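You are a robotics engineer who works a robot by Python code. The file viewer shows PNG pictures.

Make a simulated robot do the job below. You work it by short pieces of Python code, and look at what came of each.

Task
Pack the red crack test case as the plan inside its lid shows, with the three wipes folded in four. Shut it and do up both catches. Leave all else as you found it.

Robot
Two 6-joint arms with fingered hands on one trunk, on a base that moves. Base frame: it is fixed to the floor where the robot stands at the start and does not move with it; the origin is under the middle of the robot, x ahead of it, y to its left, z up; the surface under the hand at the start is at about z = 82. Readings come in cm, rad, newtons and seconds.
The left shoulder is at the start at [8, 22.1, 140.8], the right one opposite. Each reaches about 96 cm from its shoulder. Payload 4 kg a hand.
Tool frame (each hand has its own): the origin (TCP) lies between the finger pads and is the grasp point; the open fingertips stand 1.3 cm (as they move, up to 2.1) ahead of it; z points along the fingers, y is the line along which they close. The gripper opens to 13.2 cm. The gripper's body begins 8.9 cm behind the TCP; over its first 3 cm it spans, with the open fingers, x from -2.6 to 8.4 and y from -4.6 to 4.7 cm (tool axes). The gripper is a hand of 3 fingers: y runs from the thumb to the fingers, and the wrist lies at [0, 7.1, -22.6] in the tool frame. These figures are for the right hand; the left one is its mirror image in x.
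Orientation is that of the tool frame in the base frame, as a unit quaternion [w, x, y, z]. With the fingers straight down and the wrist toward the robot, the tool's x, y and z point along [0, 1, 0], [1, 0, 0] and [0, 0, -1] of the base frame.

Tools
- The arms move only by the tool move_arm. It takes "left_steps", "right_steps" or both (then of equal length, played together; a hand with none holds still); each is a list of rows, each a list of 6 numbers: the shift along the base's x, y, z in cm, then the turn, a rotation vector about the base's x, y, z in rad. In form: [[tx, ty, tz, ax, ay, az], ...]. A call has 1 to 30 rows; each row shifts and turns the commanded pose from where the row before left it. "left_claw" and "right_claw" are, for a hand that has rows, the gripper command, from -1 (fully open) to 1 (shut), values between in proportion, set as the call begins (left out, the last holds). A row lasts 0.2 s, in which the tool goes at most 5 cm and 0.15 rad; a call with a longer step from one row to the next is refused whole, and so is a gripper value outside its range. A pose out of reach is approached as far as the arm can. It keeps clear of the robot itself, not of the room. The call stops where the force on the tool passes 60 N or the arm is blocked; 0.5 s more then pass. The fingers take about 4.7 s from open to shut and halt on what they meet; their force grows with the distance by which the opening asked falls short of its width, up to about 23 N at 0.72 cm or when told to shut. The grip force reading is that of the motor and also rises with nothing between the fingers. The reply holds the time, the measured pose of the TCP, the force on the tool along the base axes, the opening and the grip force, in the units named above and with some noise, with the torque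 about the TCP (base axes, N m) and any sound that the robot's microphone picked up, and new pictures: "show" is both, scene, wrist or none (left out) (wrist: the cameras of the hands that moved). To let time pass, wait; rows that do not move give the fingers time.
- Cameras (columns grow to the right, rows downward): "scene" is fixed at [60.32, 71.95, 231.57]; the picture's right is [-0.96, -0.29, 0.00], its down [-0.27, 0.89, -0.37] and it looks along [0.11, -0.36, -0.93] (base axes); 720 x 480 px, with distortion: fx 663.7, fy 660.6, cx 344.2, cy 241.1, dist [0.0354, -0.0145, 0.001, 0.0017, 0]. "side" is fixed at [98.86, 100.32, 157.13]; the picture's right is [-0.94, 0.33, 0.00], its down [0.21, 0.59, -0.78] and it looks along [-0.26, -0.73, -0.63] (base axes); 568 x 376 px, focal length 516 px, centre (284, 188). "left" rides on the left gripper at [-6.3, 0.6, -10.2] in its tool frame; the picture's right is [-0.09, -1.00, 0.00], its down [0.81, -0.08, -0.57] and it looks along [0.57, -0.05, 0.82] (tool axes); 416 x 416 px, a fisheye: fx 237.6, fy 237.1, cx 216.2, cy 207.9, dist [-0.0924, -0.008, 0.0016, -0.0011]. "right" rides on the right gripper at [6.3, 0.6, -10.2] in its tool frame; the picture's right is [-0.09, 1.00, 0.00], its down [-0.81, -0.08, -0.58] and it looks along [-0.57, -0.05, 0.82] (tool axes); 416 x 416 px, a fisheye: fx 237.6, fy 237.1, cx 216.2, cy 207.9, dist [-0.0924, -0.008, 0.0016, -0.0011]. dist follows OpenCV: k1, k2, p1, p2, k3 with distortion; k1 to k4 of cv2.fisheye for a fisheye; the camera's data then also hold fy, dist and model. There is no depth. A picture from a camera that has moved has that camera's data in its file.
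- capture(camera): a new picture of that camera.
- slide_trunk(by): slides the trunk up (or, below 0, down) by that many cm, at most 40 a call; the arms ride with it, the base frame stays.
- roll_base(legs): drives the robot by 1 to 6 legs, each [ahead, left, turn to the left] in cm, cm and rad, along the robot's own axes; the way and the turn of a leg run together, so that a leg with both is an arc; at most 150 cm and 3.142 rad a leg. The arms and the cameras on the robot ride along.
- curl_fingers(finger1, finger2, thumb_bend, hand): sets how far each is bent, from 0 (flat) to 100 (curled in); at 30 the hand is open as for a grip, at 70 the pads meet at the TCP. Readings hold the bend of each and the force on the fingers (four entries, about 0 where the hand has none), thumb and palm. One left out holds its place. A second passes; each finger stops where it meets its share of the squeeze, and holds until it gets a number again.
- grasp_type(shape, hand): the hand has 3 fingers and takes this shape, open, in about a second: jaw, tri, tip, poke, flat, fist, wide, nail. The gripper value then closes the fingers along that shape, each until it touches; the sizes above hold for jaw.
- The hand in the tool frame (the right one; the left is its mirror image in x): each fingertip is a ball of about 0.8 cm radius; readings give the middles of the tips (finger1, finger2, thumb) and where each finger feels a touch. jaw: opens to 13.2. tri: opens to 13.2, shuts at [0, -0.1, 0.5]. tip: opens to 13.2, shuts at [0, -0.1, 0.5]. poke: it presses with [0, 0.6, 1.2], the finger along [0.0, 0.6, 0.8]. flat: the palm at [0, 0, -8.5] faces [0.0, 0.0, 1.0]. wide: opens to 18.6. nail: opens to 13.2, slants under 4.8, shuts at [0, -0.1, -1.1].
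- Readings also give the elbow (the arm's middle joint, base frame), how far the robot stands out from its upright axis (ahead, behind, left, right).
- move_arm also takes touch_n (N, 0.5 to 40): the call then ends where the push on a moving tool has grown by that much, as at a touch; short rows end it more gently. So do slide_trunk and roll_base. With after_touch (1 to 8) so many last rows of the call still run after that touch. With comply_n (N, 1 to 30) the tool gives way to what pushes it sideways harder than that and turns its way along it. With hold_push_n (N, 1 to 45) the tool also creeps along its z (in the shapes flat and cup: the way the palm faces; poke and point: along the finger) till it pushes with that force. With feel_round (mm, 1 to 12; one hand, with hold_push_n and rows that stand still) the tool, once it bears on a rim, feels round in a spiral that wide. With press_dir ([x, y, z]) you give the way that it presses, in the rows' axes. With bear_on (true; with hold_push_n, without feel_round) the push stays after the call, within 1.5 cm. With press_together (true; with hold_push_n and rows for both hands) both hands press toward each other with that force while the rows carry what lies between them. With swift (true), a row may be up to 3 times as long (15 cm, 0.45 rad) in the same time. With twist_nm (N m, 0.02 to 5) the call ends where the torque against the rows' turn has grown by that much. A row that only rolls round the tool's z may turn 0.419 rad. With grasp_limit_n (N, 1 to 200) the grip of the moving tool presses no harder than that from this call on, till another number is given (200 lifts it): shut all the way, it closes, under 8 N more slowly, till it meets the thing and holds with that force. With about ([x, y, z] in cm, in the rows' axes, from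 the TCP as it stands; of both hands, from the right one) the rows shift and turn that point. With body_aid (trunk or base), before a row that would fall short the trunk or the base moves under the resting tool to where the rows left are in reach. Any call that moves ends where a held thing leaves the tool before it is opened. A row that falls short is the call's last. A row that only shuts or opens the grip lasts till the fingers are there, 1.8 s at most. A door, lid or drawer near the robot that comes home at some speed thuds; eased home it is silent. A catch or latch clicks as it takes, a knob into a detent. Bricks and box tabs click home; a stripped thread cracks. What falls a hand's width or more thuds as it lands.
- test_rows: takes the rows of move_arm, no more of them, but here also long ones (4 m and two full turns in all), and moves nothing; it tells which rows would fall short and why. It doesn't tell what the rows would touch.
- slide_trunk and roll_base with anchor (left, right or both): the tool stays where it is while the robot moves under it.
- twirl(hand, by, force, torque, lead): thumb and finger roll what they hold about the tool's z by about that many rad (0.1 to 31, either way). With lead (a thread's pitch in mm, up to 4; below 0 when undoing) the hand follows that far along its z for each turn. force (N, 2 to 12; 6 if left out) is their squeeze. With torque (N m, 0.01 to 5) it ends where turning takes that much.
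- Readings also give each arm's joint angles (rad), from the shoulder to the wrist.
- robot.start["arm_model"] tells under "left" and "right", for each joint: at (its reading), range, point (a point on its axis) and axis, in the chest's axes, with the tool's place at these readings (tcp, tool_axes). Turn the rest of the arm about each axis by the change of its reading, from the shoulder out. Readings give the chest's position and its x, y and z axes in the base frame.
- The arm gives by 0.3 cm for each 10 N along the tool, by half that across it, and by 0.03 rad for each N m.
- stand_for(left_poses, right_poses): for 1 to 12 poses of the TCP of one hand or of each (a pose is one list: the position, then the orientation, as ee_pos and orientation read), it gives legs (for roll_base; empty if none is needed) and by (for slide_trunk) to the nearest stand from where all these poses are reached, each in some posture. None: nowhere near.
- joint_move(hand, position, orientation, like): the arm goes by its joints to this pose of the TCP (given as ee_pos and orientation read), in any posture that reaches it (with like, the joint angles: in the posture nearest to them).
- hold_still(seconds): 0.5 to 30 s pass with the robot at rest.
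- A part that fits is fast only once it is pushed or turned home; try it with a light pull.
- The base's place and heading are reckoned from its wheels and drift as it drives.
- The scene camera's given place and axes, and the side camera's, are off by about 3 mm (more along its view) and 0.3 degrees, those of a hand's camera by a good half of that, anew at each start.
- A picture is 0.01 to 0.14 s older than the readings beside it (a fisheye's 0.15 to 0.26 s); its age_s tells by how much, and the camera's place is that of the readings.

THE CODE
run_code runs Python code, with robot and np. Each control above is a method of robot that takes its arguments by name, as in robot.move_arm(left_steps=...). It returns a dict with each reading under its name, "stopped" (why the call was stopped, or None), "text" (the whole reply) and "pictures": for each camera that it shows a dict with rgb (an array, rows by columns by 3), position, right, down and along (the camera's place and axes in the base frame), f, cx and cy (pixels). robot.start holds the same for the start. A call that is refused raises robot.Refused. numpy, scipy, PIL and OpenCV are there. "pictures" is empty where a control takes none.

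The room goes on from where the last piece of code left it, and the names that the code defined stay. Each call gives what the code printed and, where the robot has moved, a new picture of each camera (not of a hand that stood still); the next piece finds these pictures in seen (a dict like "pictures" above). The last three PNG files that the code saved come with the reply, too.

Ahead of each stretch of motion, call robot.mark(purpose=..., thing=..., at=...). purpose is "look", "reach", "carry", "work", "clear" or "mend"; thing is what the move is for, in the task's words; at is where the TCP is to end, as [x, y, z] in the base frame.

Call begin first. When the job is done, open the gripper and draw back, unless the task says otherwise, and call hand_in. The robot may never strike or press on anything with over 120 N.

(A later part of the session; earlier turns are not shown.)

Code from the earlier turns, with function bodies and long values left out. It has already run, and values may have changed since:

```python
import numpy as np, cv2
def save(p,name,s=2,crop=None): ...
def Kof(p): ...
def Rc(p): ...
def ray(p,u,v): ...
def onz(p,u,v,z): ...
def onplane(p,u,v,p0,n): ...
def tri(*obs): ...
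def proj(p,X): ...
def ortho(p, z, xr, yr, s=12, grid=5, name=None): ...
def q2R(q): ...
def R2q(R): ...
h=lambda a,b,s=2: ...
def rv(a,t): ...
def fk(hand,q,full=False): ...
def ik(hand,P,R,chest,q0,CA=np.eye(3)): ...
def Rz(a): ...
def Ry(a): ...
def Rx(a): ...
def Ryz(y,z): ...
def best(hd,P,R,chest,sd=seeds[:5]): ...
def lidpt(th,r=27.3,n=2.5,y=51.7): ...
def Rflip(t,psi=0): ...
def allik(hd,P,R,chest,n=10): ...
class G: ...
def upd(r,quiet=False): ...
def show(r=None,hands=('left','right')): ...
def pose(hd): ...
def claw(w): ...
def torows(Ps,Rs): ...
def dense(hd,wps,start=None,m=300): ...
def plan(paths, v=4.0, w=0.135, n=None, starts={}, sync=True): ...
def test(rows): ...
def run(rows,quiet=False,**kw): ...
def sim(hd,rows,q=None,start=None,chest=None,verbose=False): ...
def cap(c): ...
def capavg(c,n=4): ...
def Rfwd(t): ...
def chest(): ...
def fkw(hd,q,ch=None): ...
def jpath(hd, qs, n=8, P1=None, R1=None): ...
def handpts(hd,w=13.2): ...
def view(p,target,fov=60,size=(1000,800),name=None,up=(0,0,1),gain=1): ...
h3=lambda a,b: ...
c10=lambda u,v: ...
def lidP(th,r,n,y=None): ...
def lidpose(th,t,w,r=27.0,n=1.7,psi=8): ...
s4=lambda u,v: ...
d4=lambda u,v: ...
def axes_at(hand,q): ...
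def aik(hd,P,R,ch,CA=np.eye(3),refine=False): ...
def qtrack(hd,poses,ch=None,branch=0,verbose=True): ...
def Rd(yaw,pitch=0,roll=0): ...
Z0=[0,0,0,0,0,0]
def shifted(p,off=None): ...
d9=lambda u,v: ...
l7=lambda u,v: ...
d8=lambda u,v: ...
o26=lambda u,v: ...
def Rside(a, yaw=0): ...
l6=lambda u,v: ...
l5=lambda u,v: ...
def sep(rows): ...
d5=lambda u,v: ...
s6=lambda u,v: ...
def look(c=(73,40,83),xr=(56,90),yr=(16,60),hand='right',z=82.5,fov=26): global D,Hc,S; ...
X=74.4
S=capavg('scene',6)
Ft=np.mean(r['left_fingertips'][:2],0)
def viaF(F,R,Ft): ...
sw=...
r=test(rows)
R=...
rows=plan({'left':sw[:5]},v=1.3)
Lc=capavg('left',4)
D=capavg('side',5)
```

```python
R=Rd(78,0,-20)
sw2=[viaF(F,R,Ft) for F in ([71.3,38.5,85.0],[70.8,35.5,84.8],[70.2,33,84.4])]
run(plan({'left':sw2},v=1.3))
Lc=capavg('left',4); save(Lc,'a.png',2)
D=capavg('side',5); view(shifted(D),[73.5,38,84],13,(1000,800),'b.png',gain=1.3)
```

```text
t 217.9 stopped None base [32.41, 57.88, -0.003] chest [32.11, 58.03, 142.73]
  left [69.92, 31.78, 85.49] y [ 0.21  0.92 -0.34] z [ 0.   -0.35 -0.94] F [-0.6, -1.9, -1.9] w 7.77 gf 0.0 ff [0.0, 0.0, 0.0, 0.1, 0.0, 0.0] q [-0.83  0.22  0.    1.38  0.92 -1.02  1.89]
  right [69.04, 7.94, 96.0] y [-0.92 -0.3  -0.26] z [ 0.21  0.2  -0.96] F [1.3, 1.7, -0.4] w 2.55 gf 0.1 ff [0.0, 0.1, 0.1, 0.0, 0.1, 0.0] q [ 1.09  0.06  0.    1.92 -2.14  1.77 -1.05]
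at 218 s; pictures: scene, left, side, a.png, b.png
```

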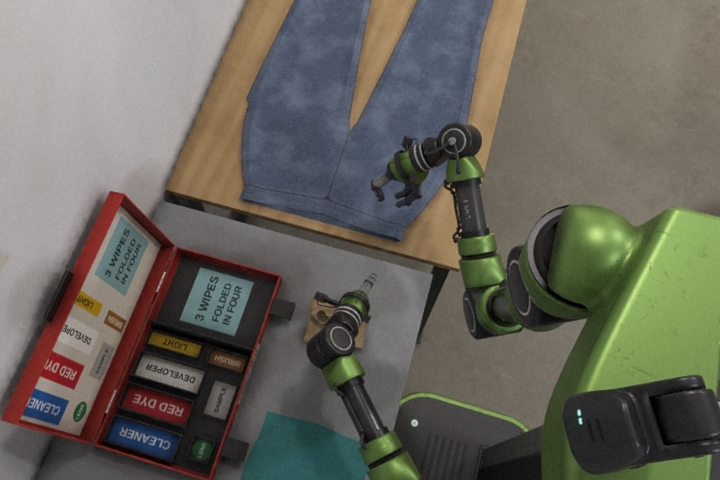

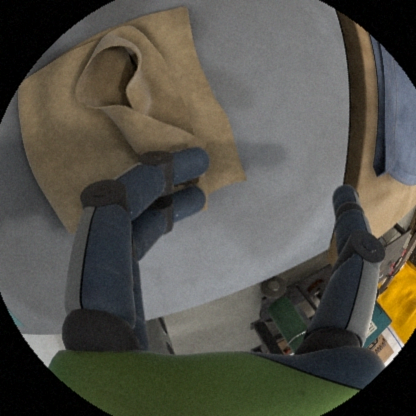

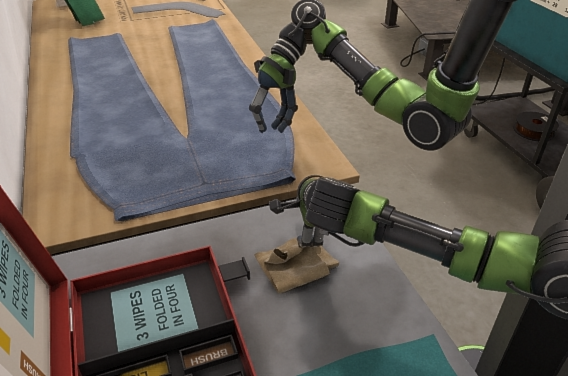

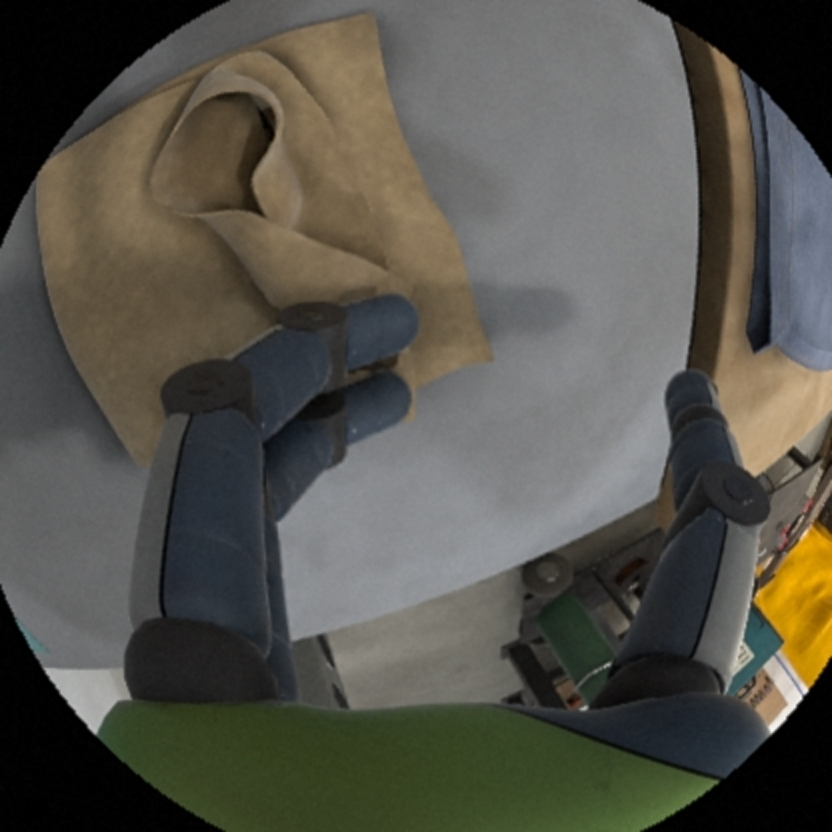

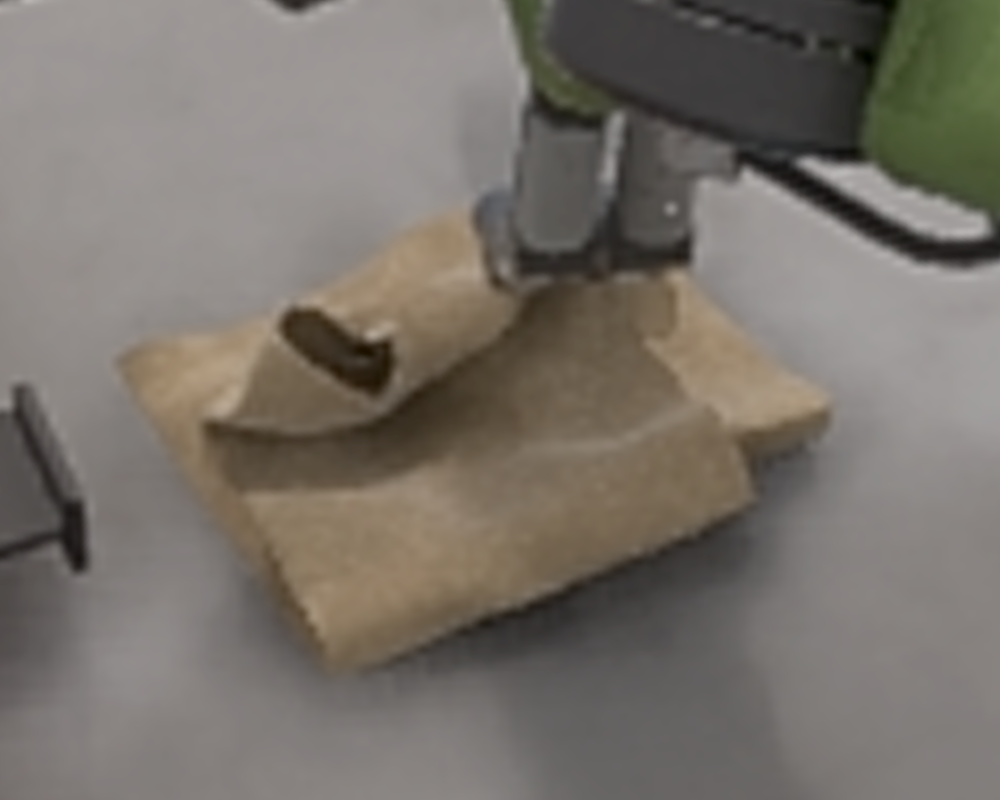

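```python
R2=Rd(85,0,-20)
sw3=[viaF(F,R_,Ft) for F,R_ in (([69.8,30.5,84.1],R),([70.5,30,87.5],R),([75,38,89.5],R2),([77.5,44,87],R2))]
run(plan({'left':sw3},v=2.5))
Lc=capavg('left',5); ortho(Lc,83.3,(62,86),(24,50),34,2,'a.png')
D=capavg('side',5); view(shifted(D),[73.5,37,84],13,(1000,800),'b.png',gain=1.3)
S=capavg('scene',5); ortho(shifted(S),83.3,(62,86),(24,50),30,2,'c.png')
```

```text
t 221.0 stopped None base [32.41, 57.88, -0.003] chest [32.13, 58.09, 142.73]
  left [77.34, 42.86, 88.07] y [ 0.09  0.94 -0.34] z [ 0.   -0.34 -0.94] F [-0.5, -2.0, -2.0] w 7.77 gf 0.0 ff [0.0, 0.1, 0.0, 0.1, 0.0, 0.0] q [-0.55  0.16  0.    1.54  0.95 -1.23  1.9 ]
  right [69.03, 7.94, 96.0] y [-0.92 -0.3  -0.26] z [ 0.21  0.2  -0.96] F [1.0, 0.8, -0.7] w 2.55 gf 0.1 ff [0.0, 0.0, 0.1, 0.0, 0.0, 0.0] q [ 1.09  0.06  0.    1.92 -2.14  1.77 -1.05]
at 221 s; pictures: scene, left, side, a.png, b.png, c.png
```

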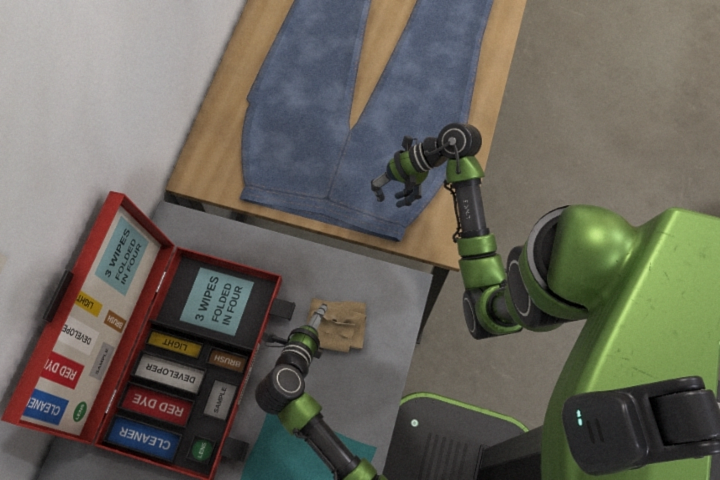

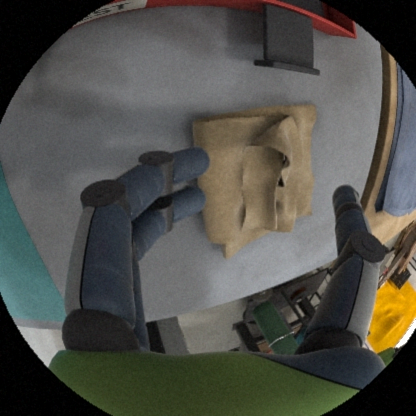

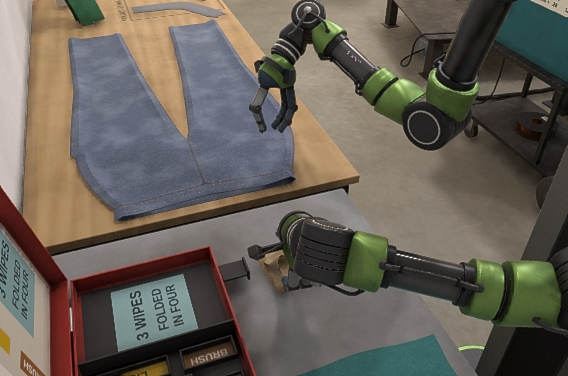

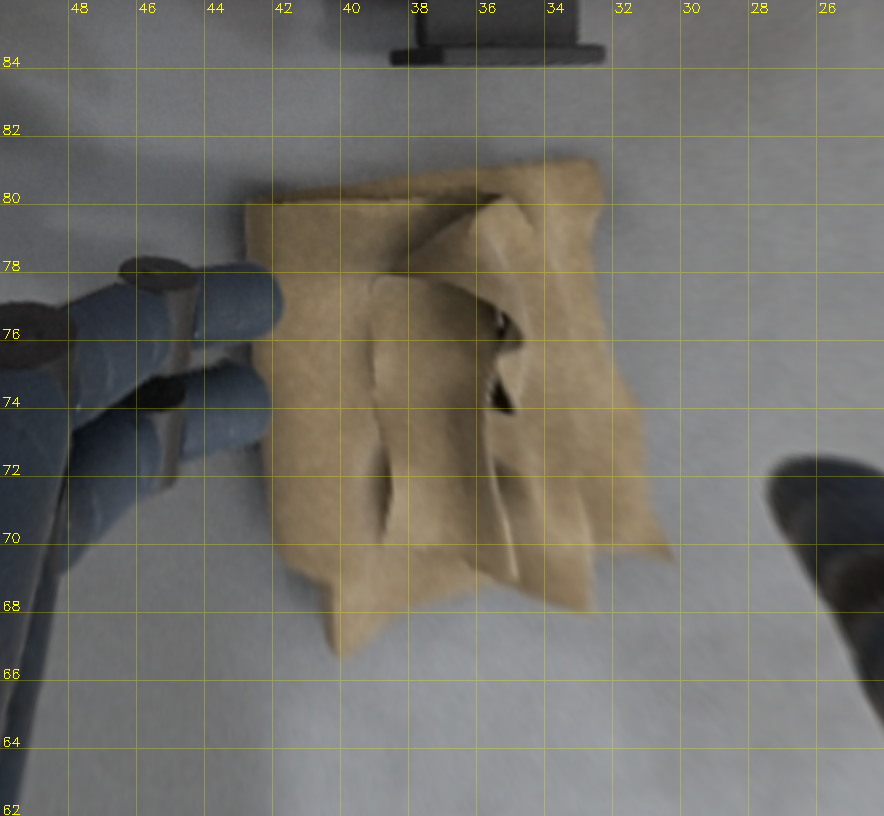

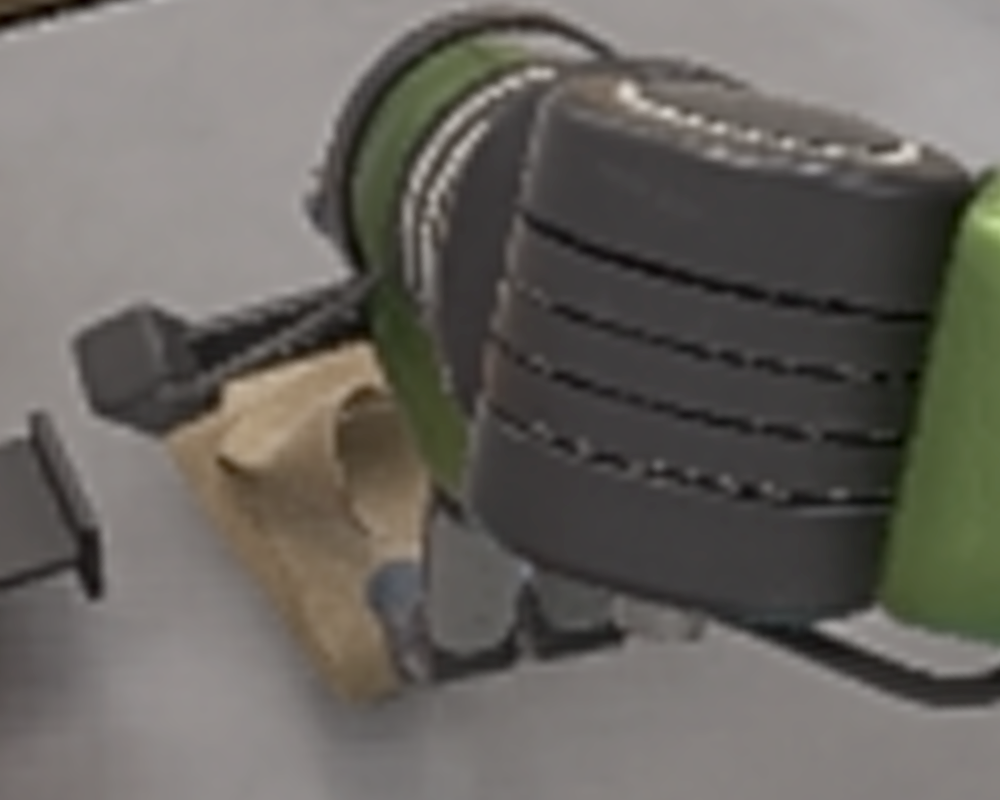

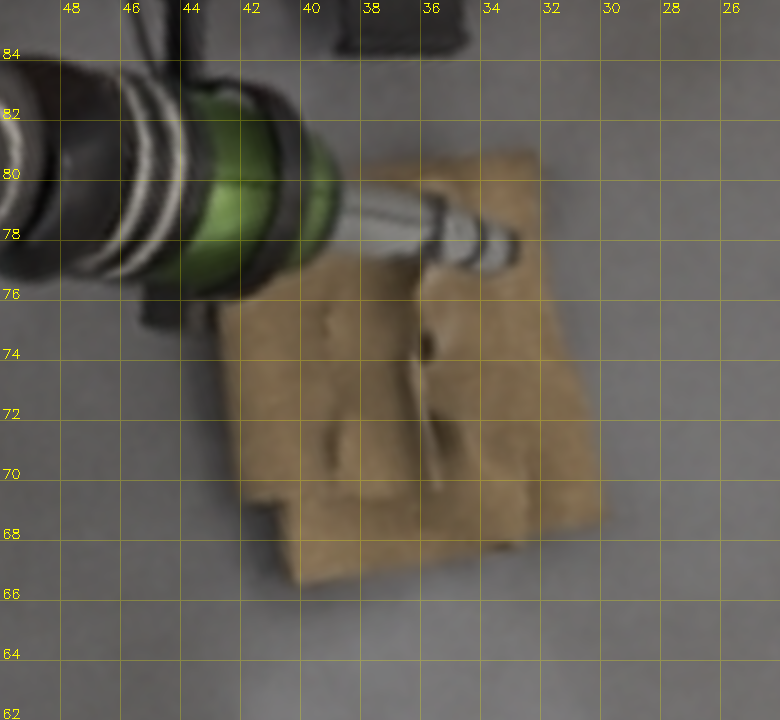

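```python
R2=Rd(90,0,-20)
sw4=[viaF(F,R2,Ft) for F in ([77.4,41.2,84.3],[77.5,39,84.2],[77.7,36.5,84.6],[78,34,84.5],[78.3,31.5,83.9])]
run(plan({'left':sw4},v=1.3))
Lc=capavg('left',4); save(Lc,'a.png',2)
D=capavg('side',5); view(shifted(D),[73.5,37,84],13,(1000,800),'b.png',gain=1.3)
S=capavg('scene',5); ortho(shifted(S),83.3,(62,86),(24,50),30,2,'c.png')
```

```text
t 224.0 stopped None base [32.41, 57.88, -0.003] chest [32.16, 58.02, 142.73]
  left [78.37, 30.39, 84.96] y [-0.    0.94 -0.34] z [ 0.   -0.34 -0.94] F [-0.6, -1.8, -2.4] w 7.77 gf 0.1 ff [0.0, 0.0, 0.0, 0.0, 0.0, 0.0] q [-0.74  0.4   0.    1.11  0.94 -0.9   1.94]
  right [69.04, 7.94, 96.0] y [-0.92 -0.3  -0.26] z [ 0.21  0.2  -0.96] F [1.3, 1.1, -0.6] w 2.55 gf 0.1 ff [0.0, 0.1, 0.0, 0.0, 0.0, 0.0] q [ 1.09  0.06  0.    1.92 -2.14  1.77 -1.05]
at 224 s; pictures: scene, left, side, a.png, b.png, c.png
```

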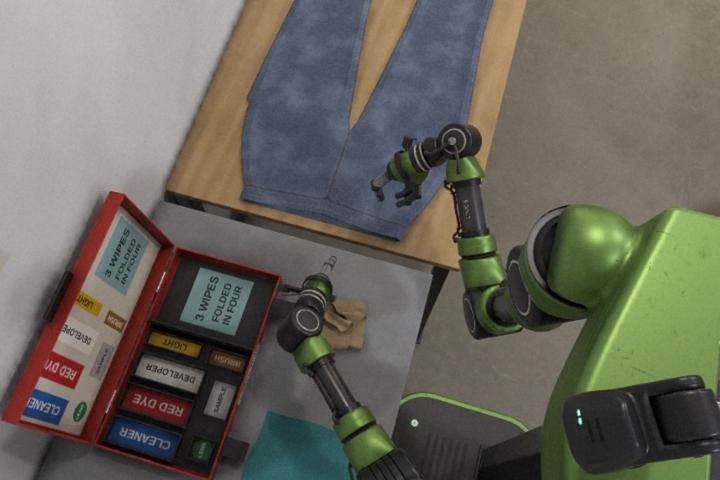

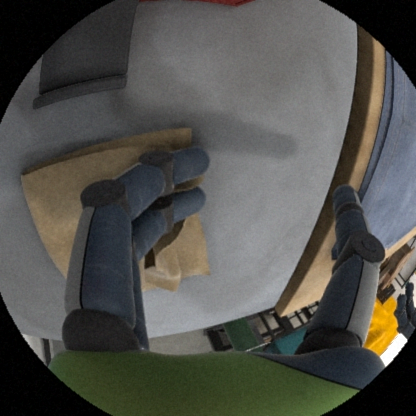

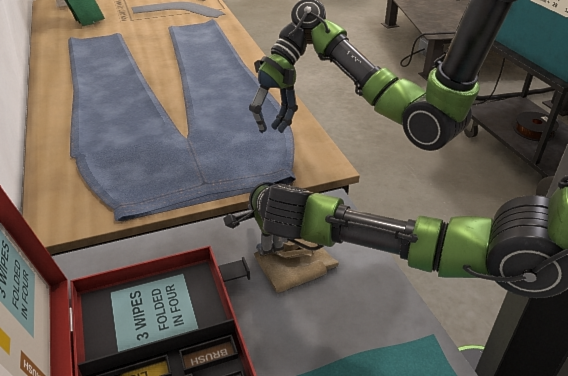

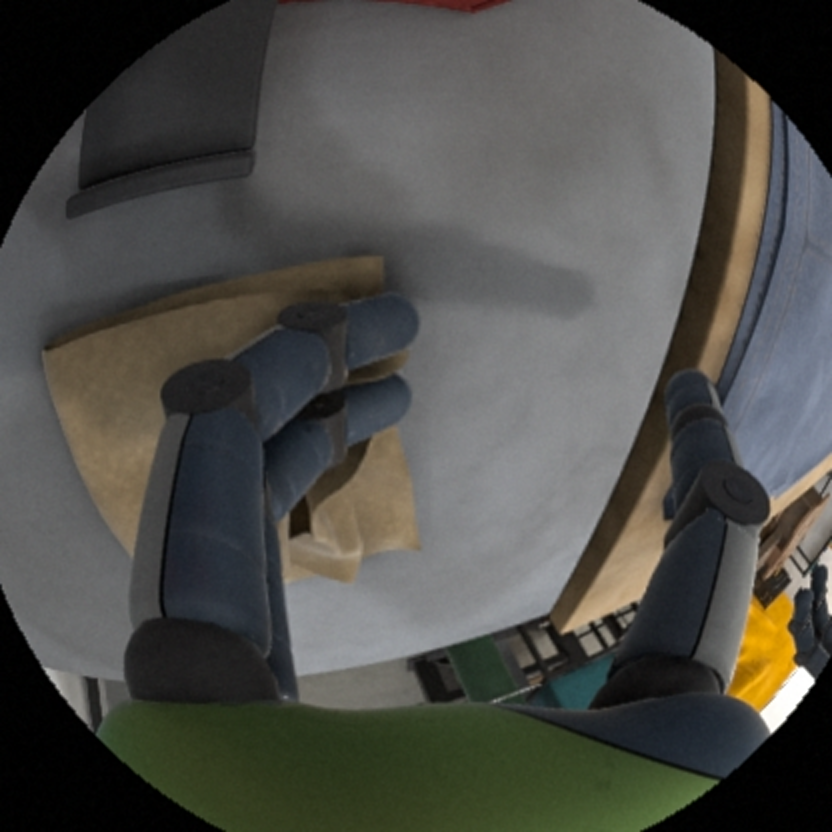

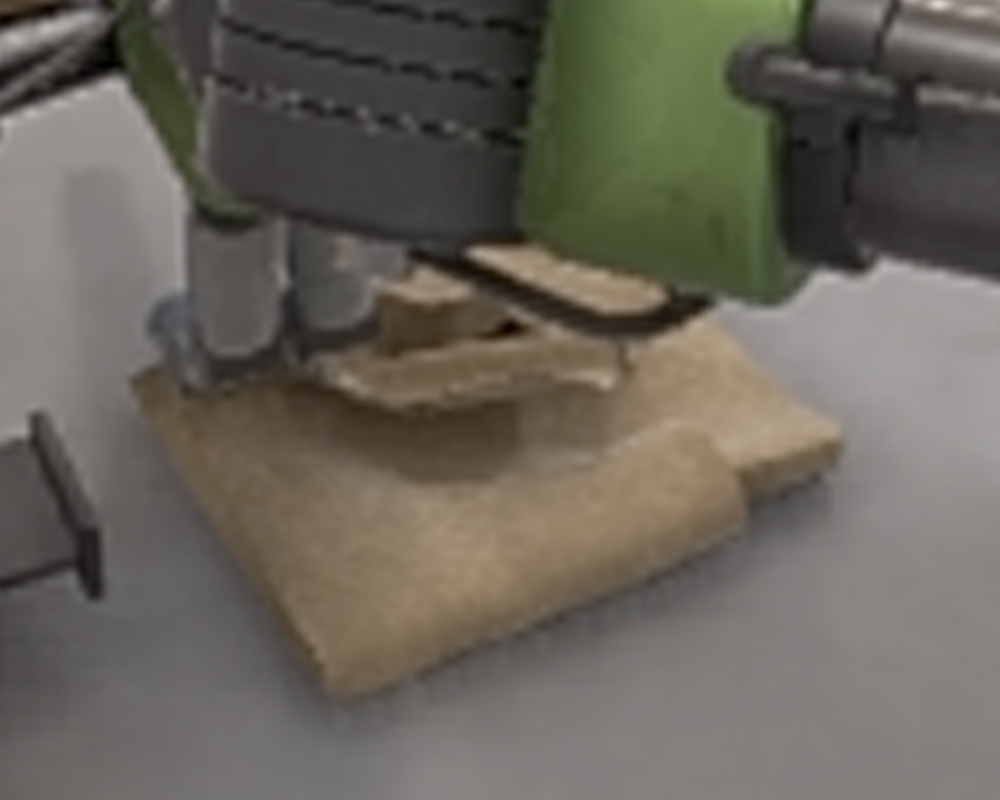

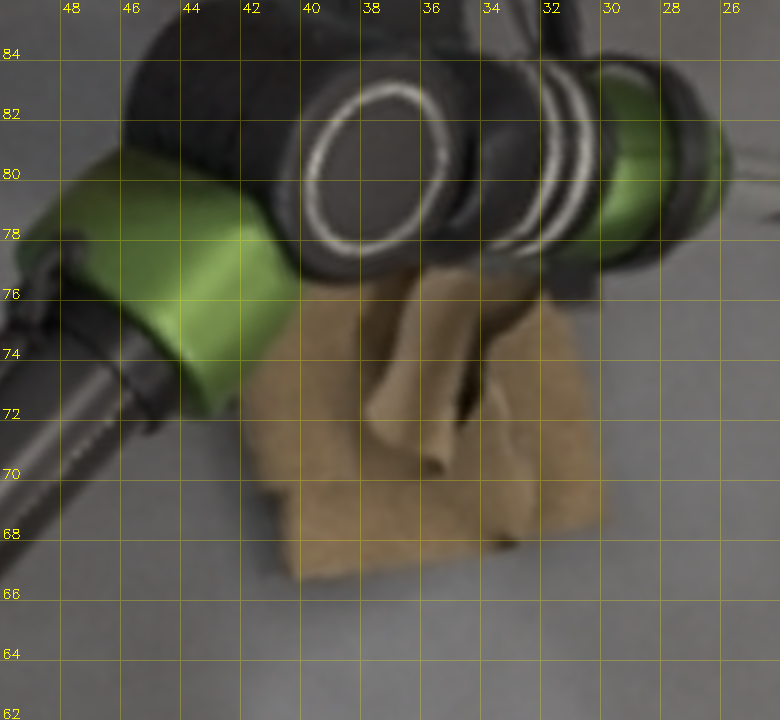

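```python
R3=Rd(80,0,-20)
sw5=[viaF(F,R_,Ft) for F,R_ in (([78,35,84.3],R2),([76.5,38.8,84.3],R2),([73.5,39,84.2],R3),([72.3,36,84.1],R3),([71.8,33,84.0],R3),([71.5,30,83.7],R3))]
run(plan({'left':sw5},v=1.4))
run(plan({'left':[viaF([72,29.5,87.5],R3,Ft),viaF([74,38,90],R3,Ft),viaF([74,46,89],R3,Ft)]},v=3),quiet=True)
Lc=capavg('left',5); ortho(Lc,83.3,(62,86),(24,50),34,2,'a.png')
S=capavg('scene',5); ortho(shifted(S),83.3,(62,86),(24,50),30,2,'c.png')
Rc_=capavg('right',4); view(Rc_,[74,36,83],36,(900,700),'b.png',gain=1.2)
```

```text
t 229.1 stopped None base [32.41, 57.88, -0.003] chest [32.12, 58.02, 142.73]
  left [71.16, 28.84, 84.72] y [ 0.17  0.93 -0.34] z [-0.   -0.34 -0.94] F [-0.9, -1.7, -2.3] w 7.77 gf 0.0 ff [0.1, 0.1, 0.0, 0.1, 0.0, 0.0] q [-0.85  0.31  0.    1.24  0.93 -0.95  1.9 ]
  right [69.04, 7.94, 96.0] y [-0.92 -0.3  -0.26] z [ 0.21  0.2  -0.96] F [1.5, 1.0, -0.6] w 2.55 gf 0.0 ff [0.1, 0.0, 0.0, 0.1, 0.1, 0.0] q [ 1.09  0.06  0.    1.92 -2.14  1.77 -1.05]
at 232 s; pictures: scene, left, side, a.png, c.png, b.png
```

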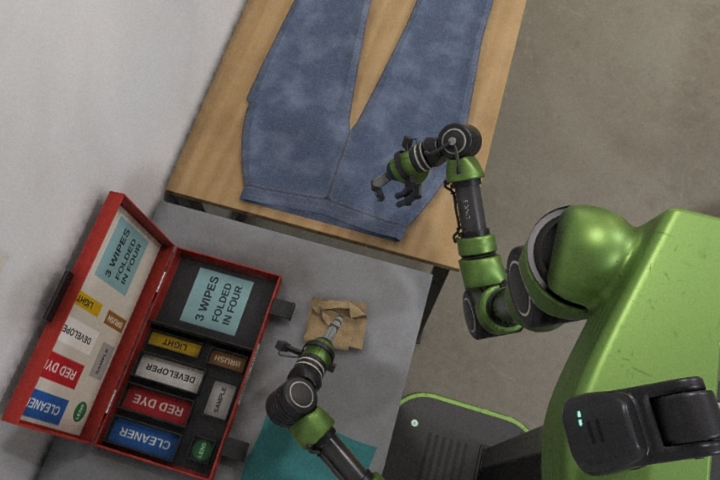

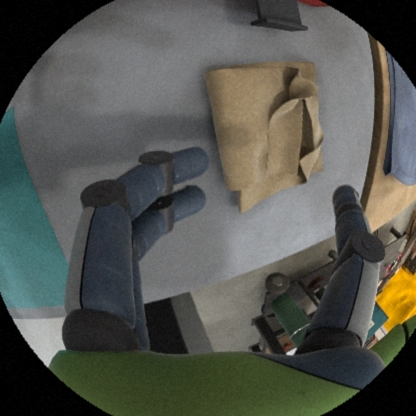

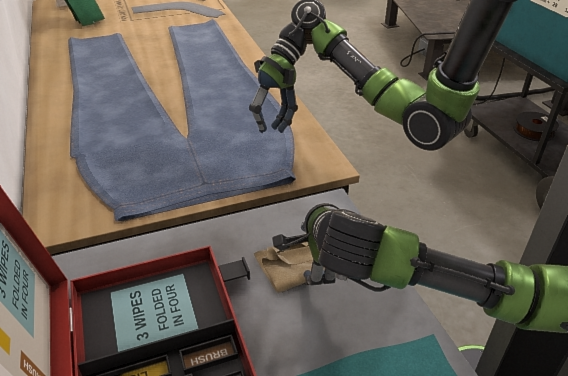

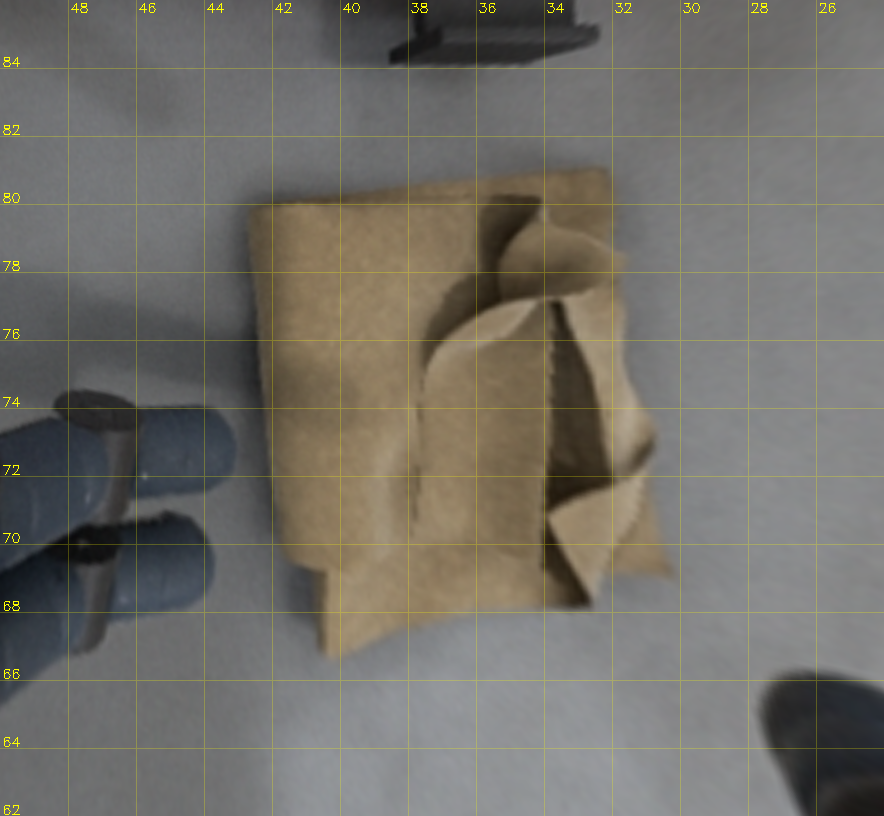

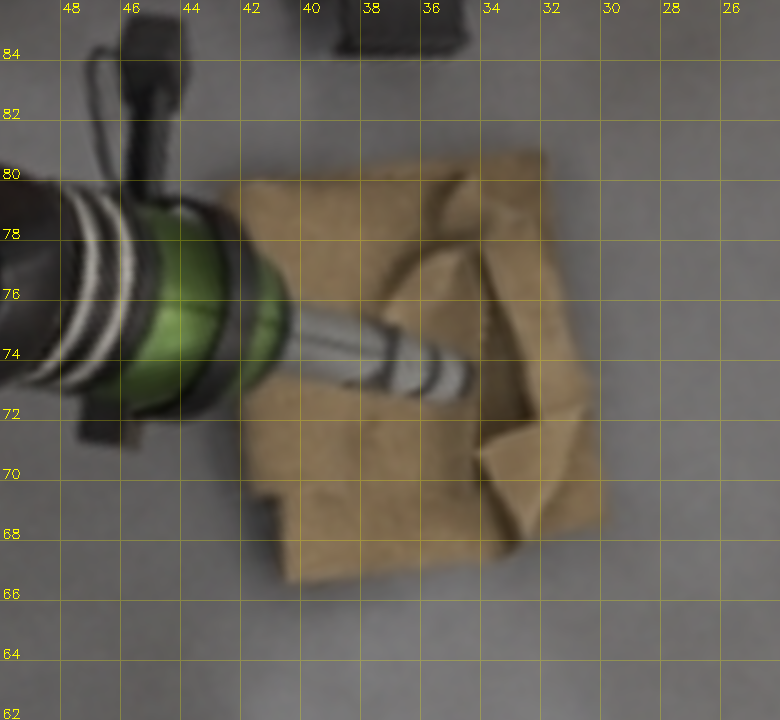

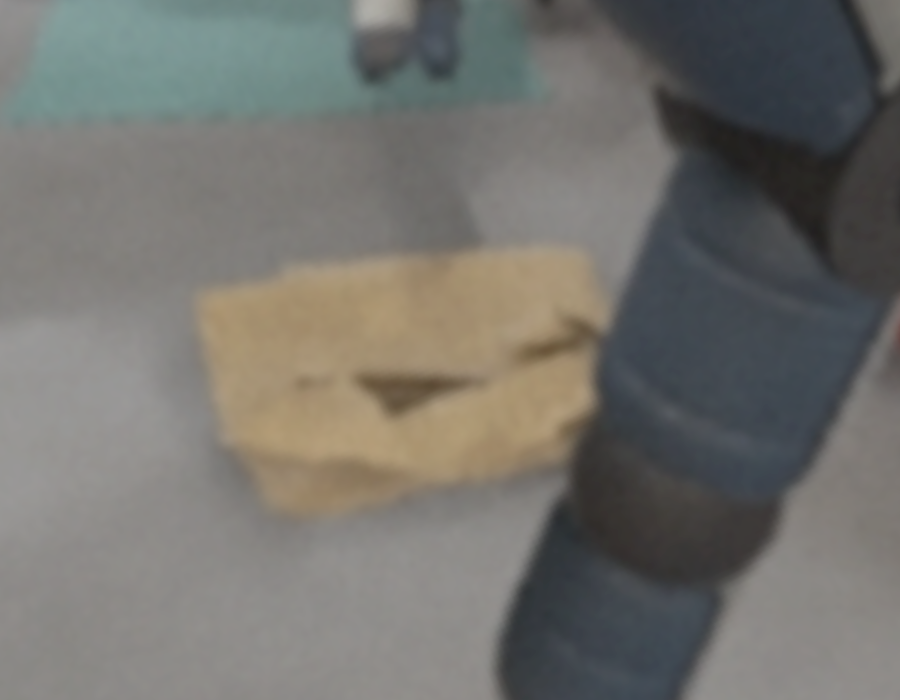

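```python
R3=Rd(85,0,-20)
swA=[viaF(F,R3,Ft) for F in ([76.3,41.5,84.6],[76.4,39.3,83.8],[76.3,36.8,83.75],[76.2,34,84.1],[76.2,30.8,83.7])]
run(plan({'left':swA},v=1.4),quiet=True)
Lc=capavg('left',3); save(Lc,'b.png',2)
run(plan({'left':[viaF([75.8,29.3,85.5],R3,Ft),viaF([75,30,89.5],R3,Ft),viaF([73,38,90.3],R3,Ft),viaF([72.3,44,88.3],R3,Ft)]},v=3))
Lc=capavg('left',5); ortho(Lc,83.3,(62,86),(24,50),34,2,'a.png')
S=capavg('scene',5); ortho(shifted(S),83.3,(62,86),(24,50),30,2,'c.png')
```

```text
t 237.6 stopped None base [32.41, 57.88, -0.003] chest [32.1, 58.11, 142.73]
  left [72.19, 42.83, 89.43] y [ 0.09  0.93 -0.35] z [ 0.01 -0.35 -0.94] F [-0.7, -1.9, -1.9] w 7.77 gf 0.0 ff [0.0, 0.1, 0.0, 0.1, 0.0, 0.1] q [-0.61  0.05  0.    1.71  0.91 -1.21  1.99]
  right [69.04, 7.95, 96.0] y [-0.92 -0.3  -0.26] z [ 0.21  0.2  -0.96] F [1.3, 0.7, -0.6] w 2.55 gf 0.1 ff [0.0, 0.0, 0.1, 0.0, 0.1, 0.1] q [ 1.09  0.07  0.    1.92 -2.14  1.77 -1.05]
at 238 s; pictures: scene, left, side, b.png, a.png, c.png
```

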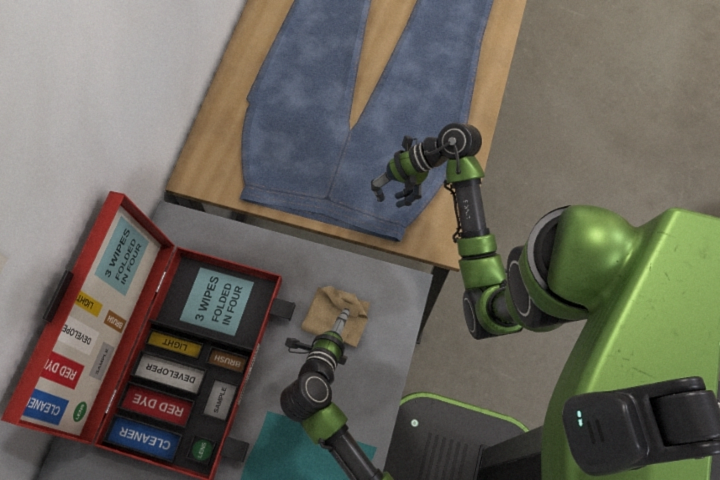

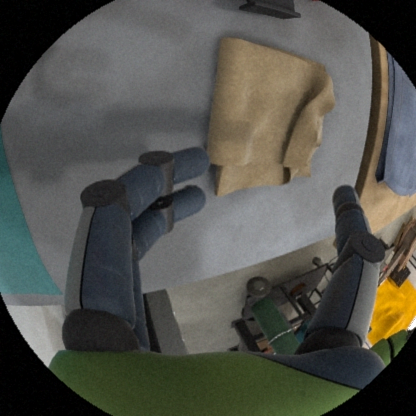

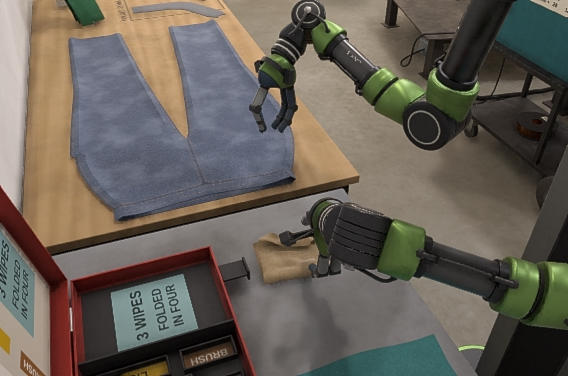

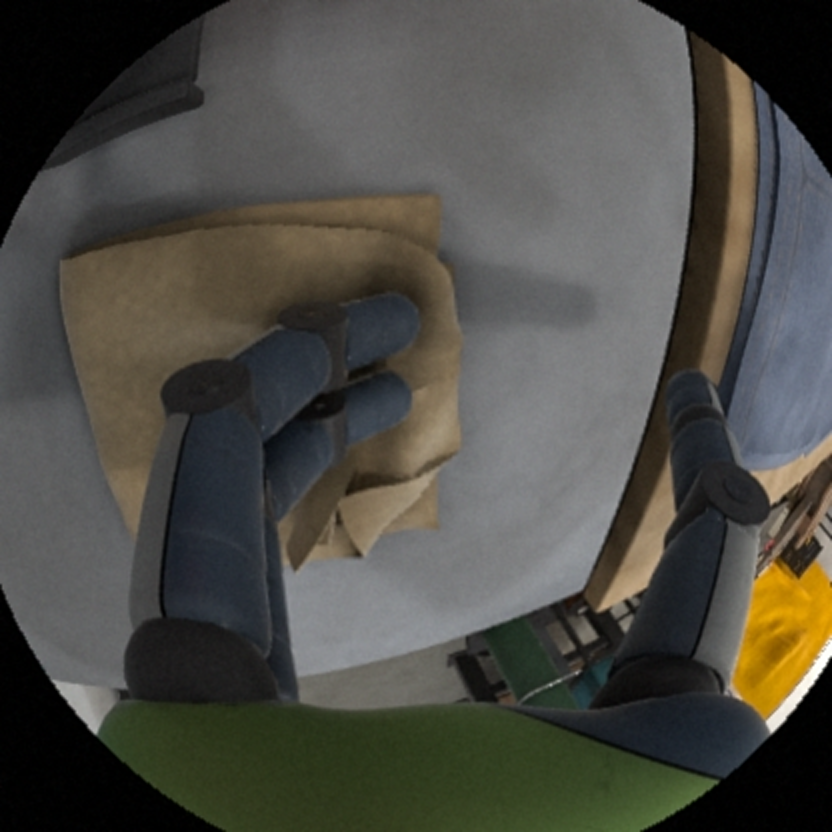

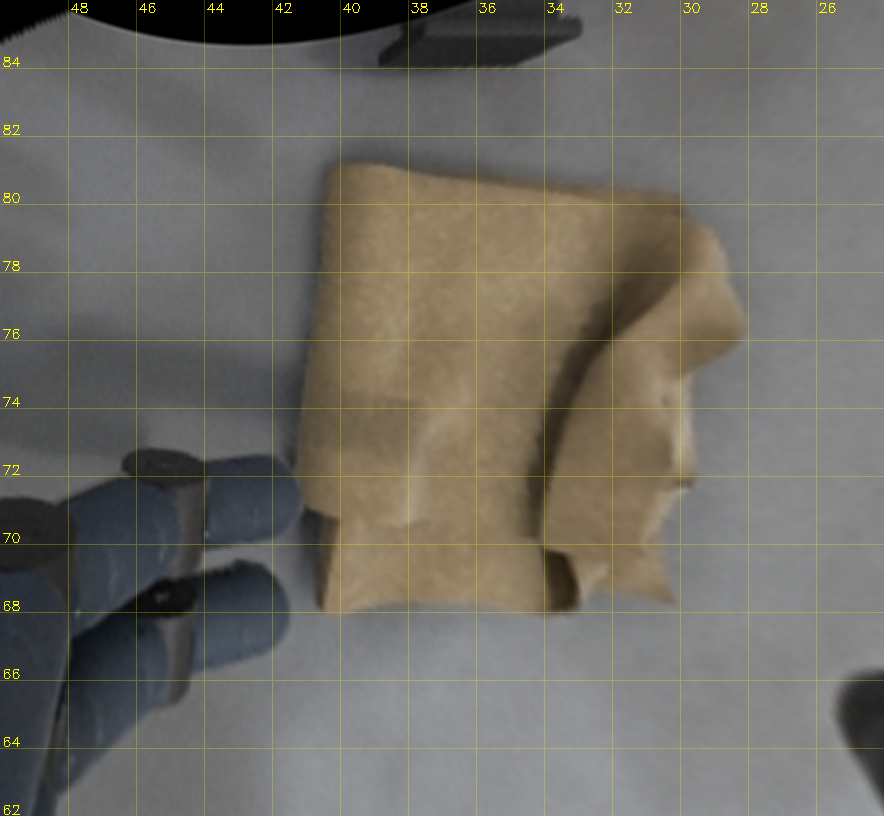

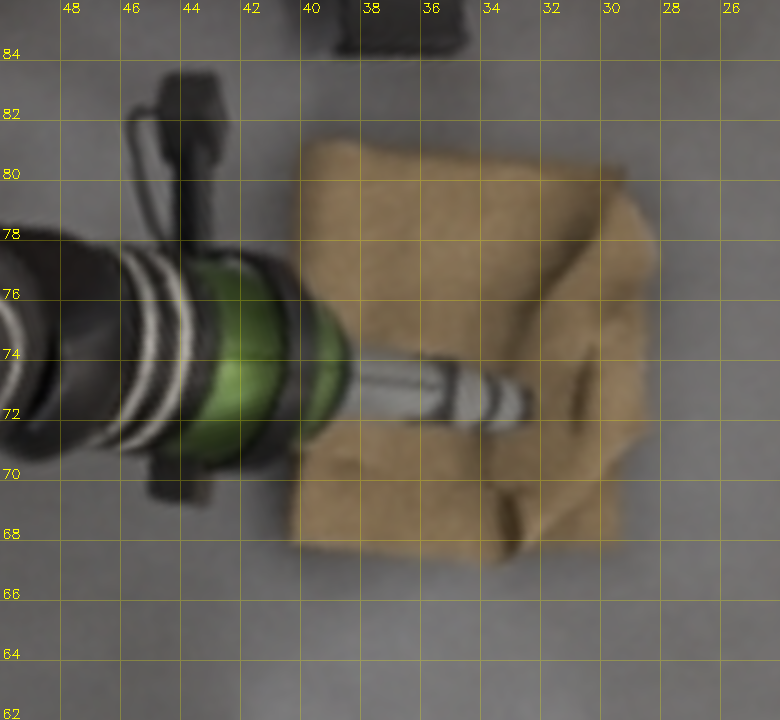

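```python
R3=Rd(85,0,-20)
swB=[viaF(F,R3,Ft) for F in ([72.2,38.3,84.5],[72.0,36,83.75],[71.8,33.8,83.75],[71.5,31,84.2],[71.0,28.5,83.8],[70.8,26.3,83.4])]
run(plan({'left':swB},v=1.4),quiet=True)
Lc=capavg('left',3); save(Lc,'b.png',2)
S=capavg('scene',5); ortho(shifted(S),83.3,(62,86),(20,46),30,2,'c.png')
D=capavg('side',5); view(shifted(D),[73.5,34,84],13,(1000,800),'a.png',gain=1.3)
```

```text
at 241 s; pictures: scene, left, side, b.png, c.png, a.png
```

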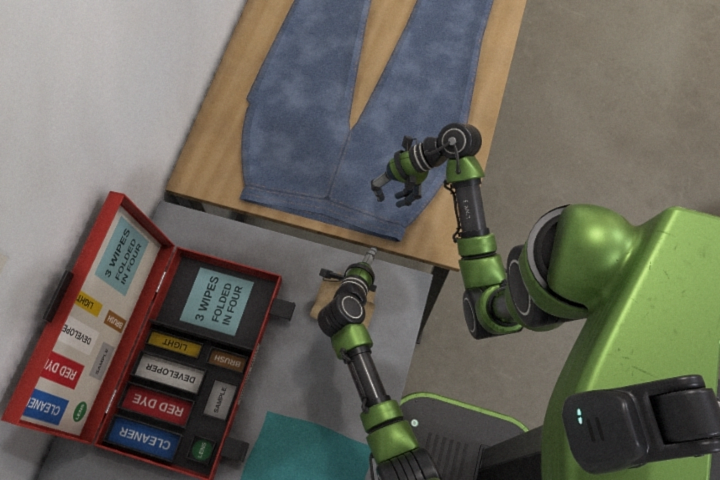

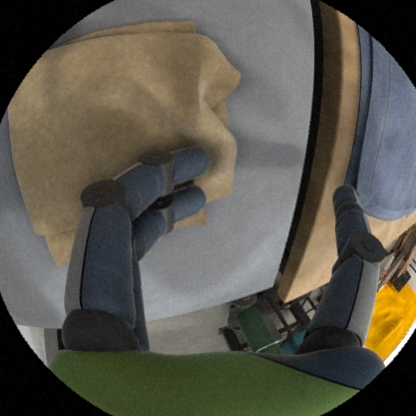

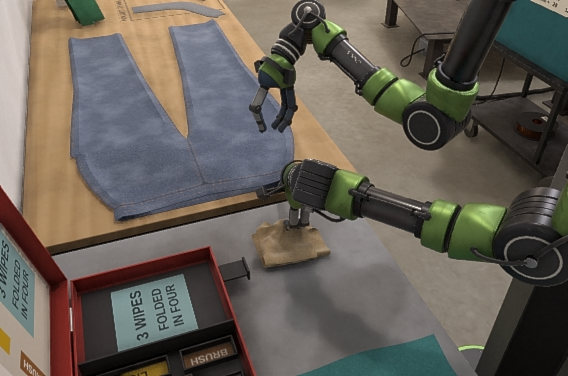

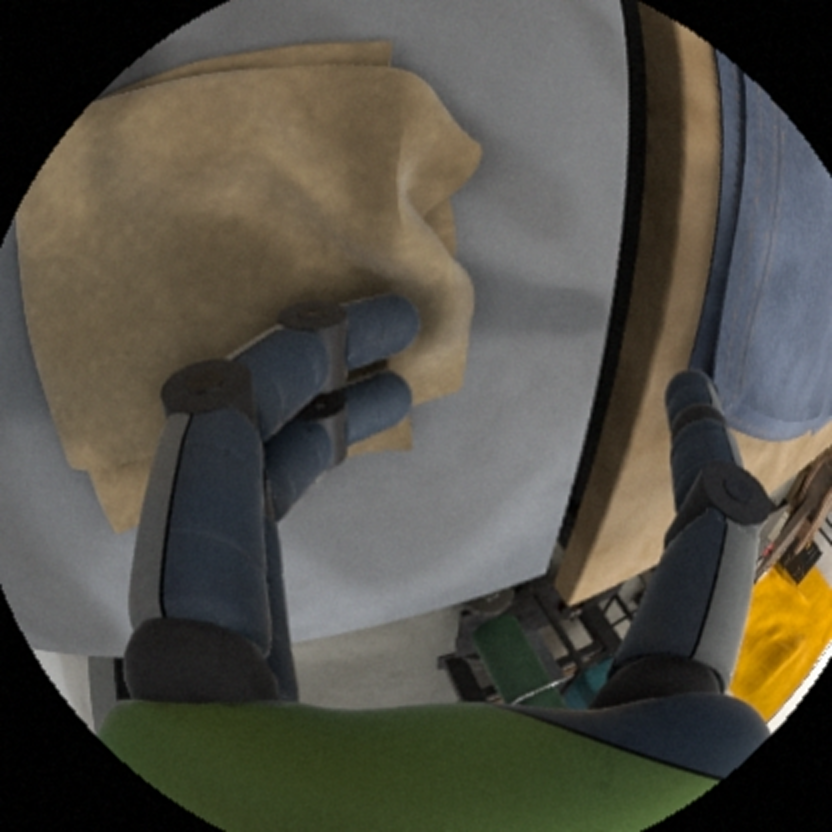

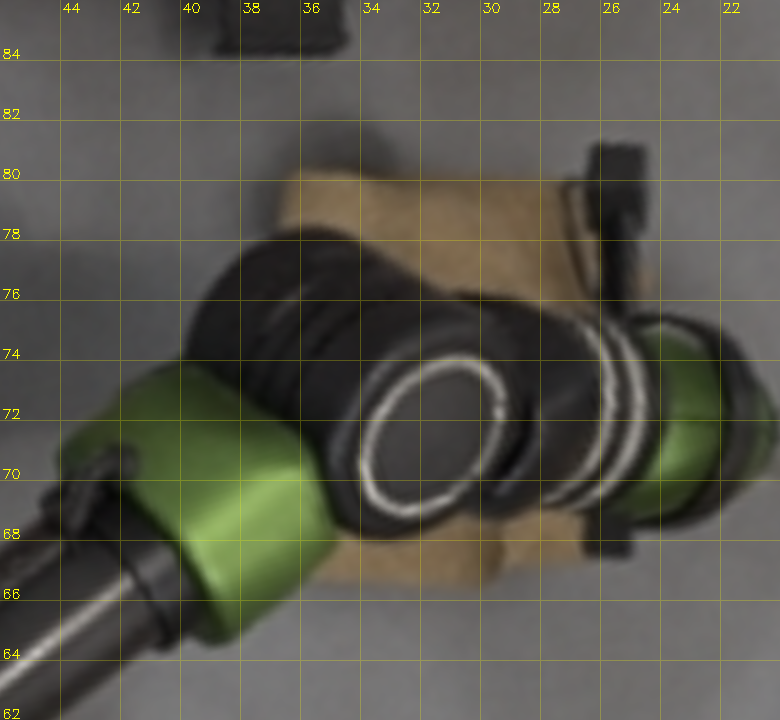

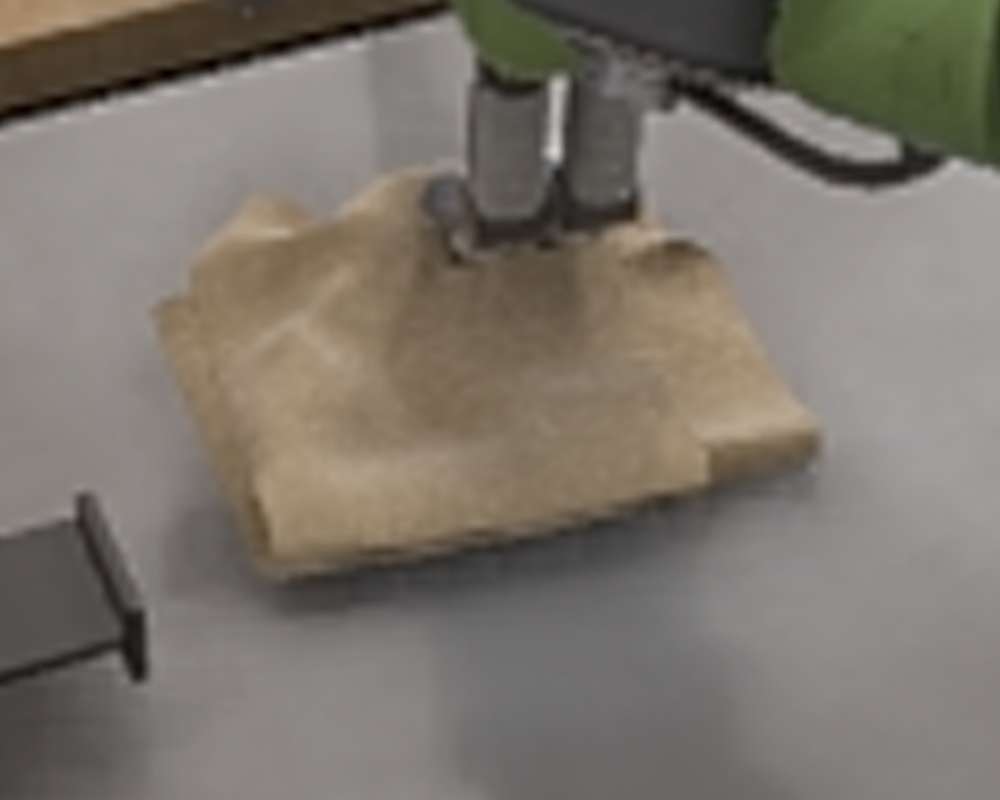

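```python
upd(robot.move_arm(left_steps=[Z0]*5,hold_push_n=3),True)
robot.mark(purpose='clear',thing='tan wipe',at=[66,56,96])
P,R_=pose('left')
rows=plan({'left':[(P+[0,0,4],R_),([67,31,92],Rd(88,-2,-12))]},v=2.5)
run(rows,left_claw=claw(9))
Lc=capavg('left',6); ortho(Lc,83.0,(62,86),(18,44),34,2,'a.png'); save(Lc,'b.png',2)
Rc_=capavg('right',4); view(Rc_,[73,30,83],40,(900,700),'c.png',gain=1.2)
```

```text
t 244.6 stopped None base [32.41, 57.88, -0.003] chest [32.1, 58.03, 142.73]
  left [66.96, 30.99, 91.73] y [ 0.03  0.98 -0.21] z [ 0.03 -0.21 -0.98] F [0.0, -2.1, -2.7] w 8.93 gf 0.1 ff [0.1, 0.1, 0.0, 0.1, 0.0, 0.0] q [-0.96  0.22  0.    1.62  0.53 -1.09  2.43]
  right [69.05, 7.93, 95.99] y [-0.92 -0.3  -0.26] z [ 0.21  0.2  -0.96] F [1.2, 0.7, -0.7] w 2.55 gf 0.0 ff [0.1, 0.0, 0.1, 0.0, 0.0, 0.0] q [ 1.09  0.06  0.    1.92 -2.14  1.77 -1.05]
at 245 s; pictures: scene, left, side, a.png, b.png, c.png
```

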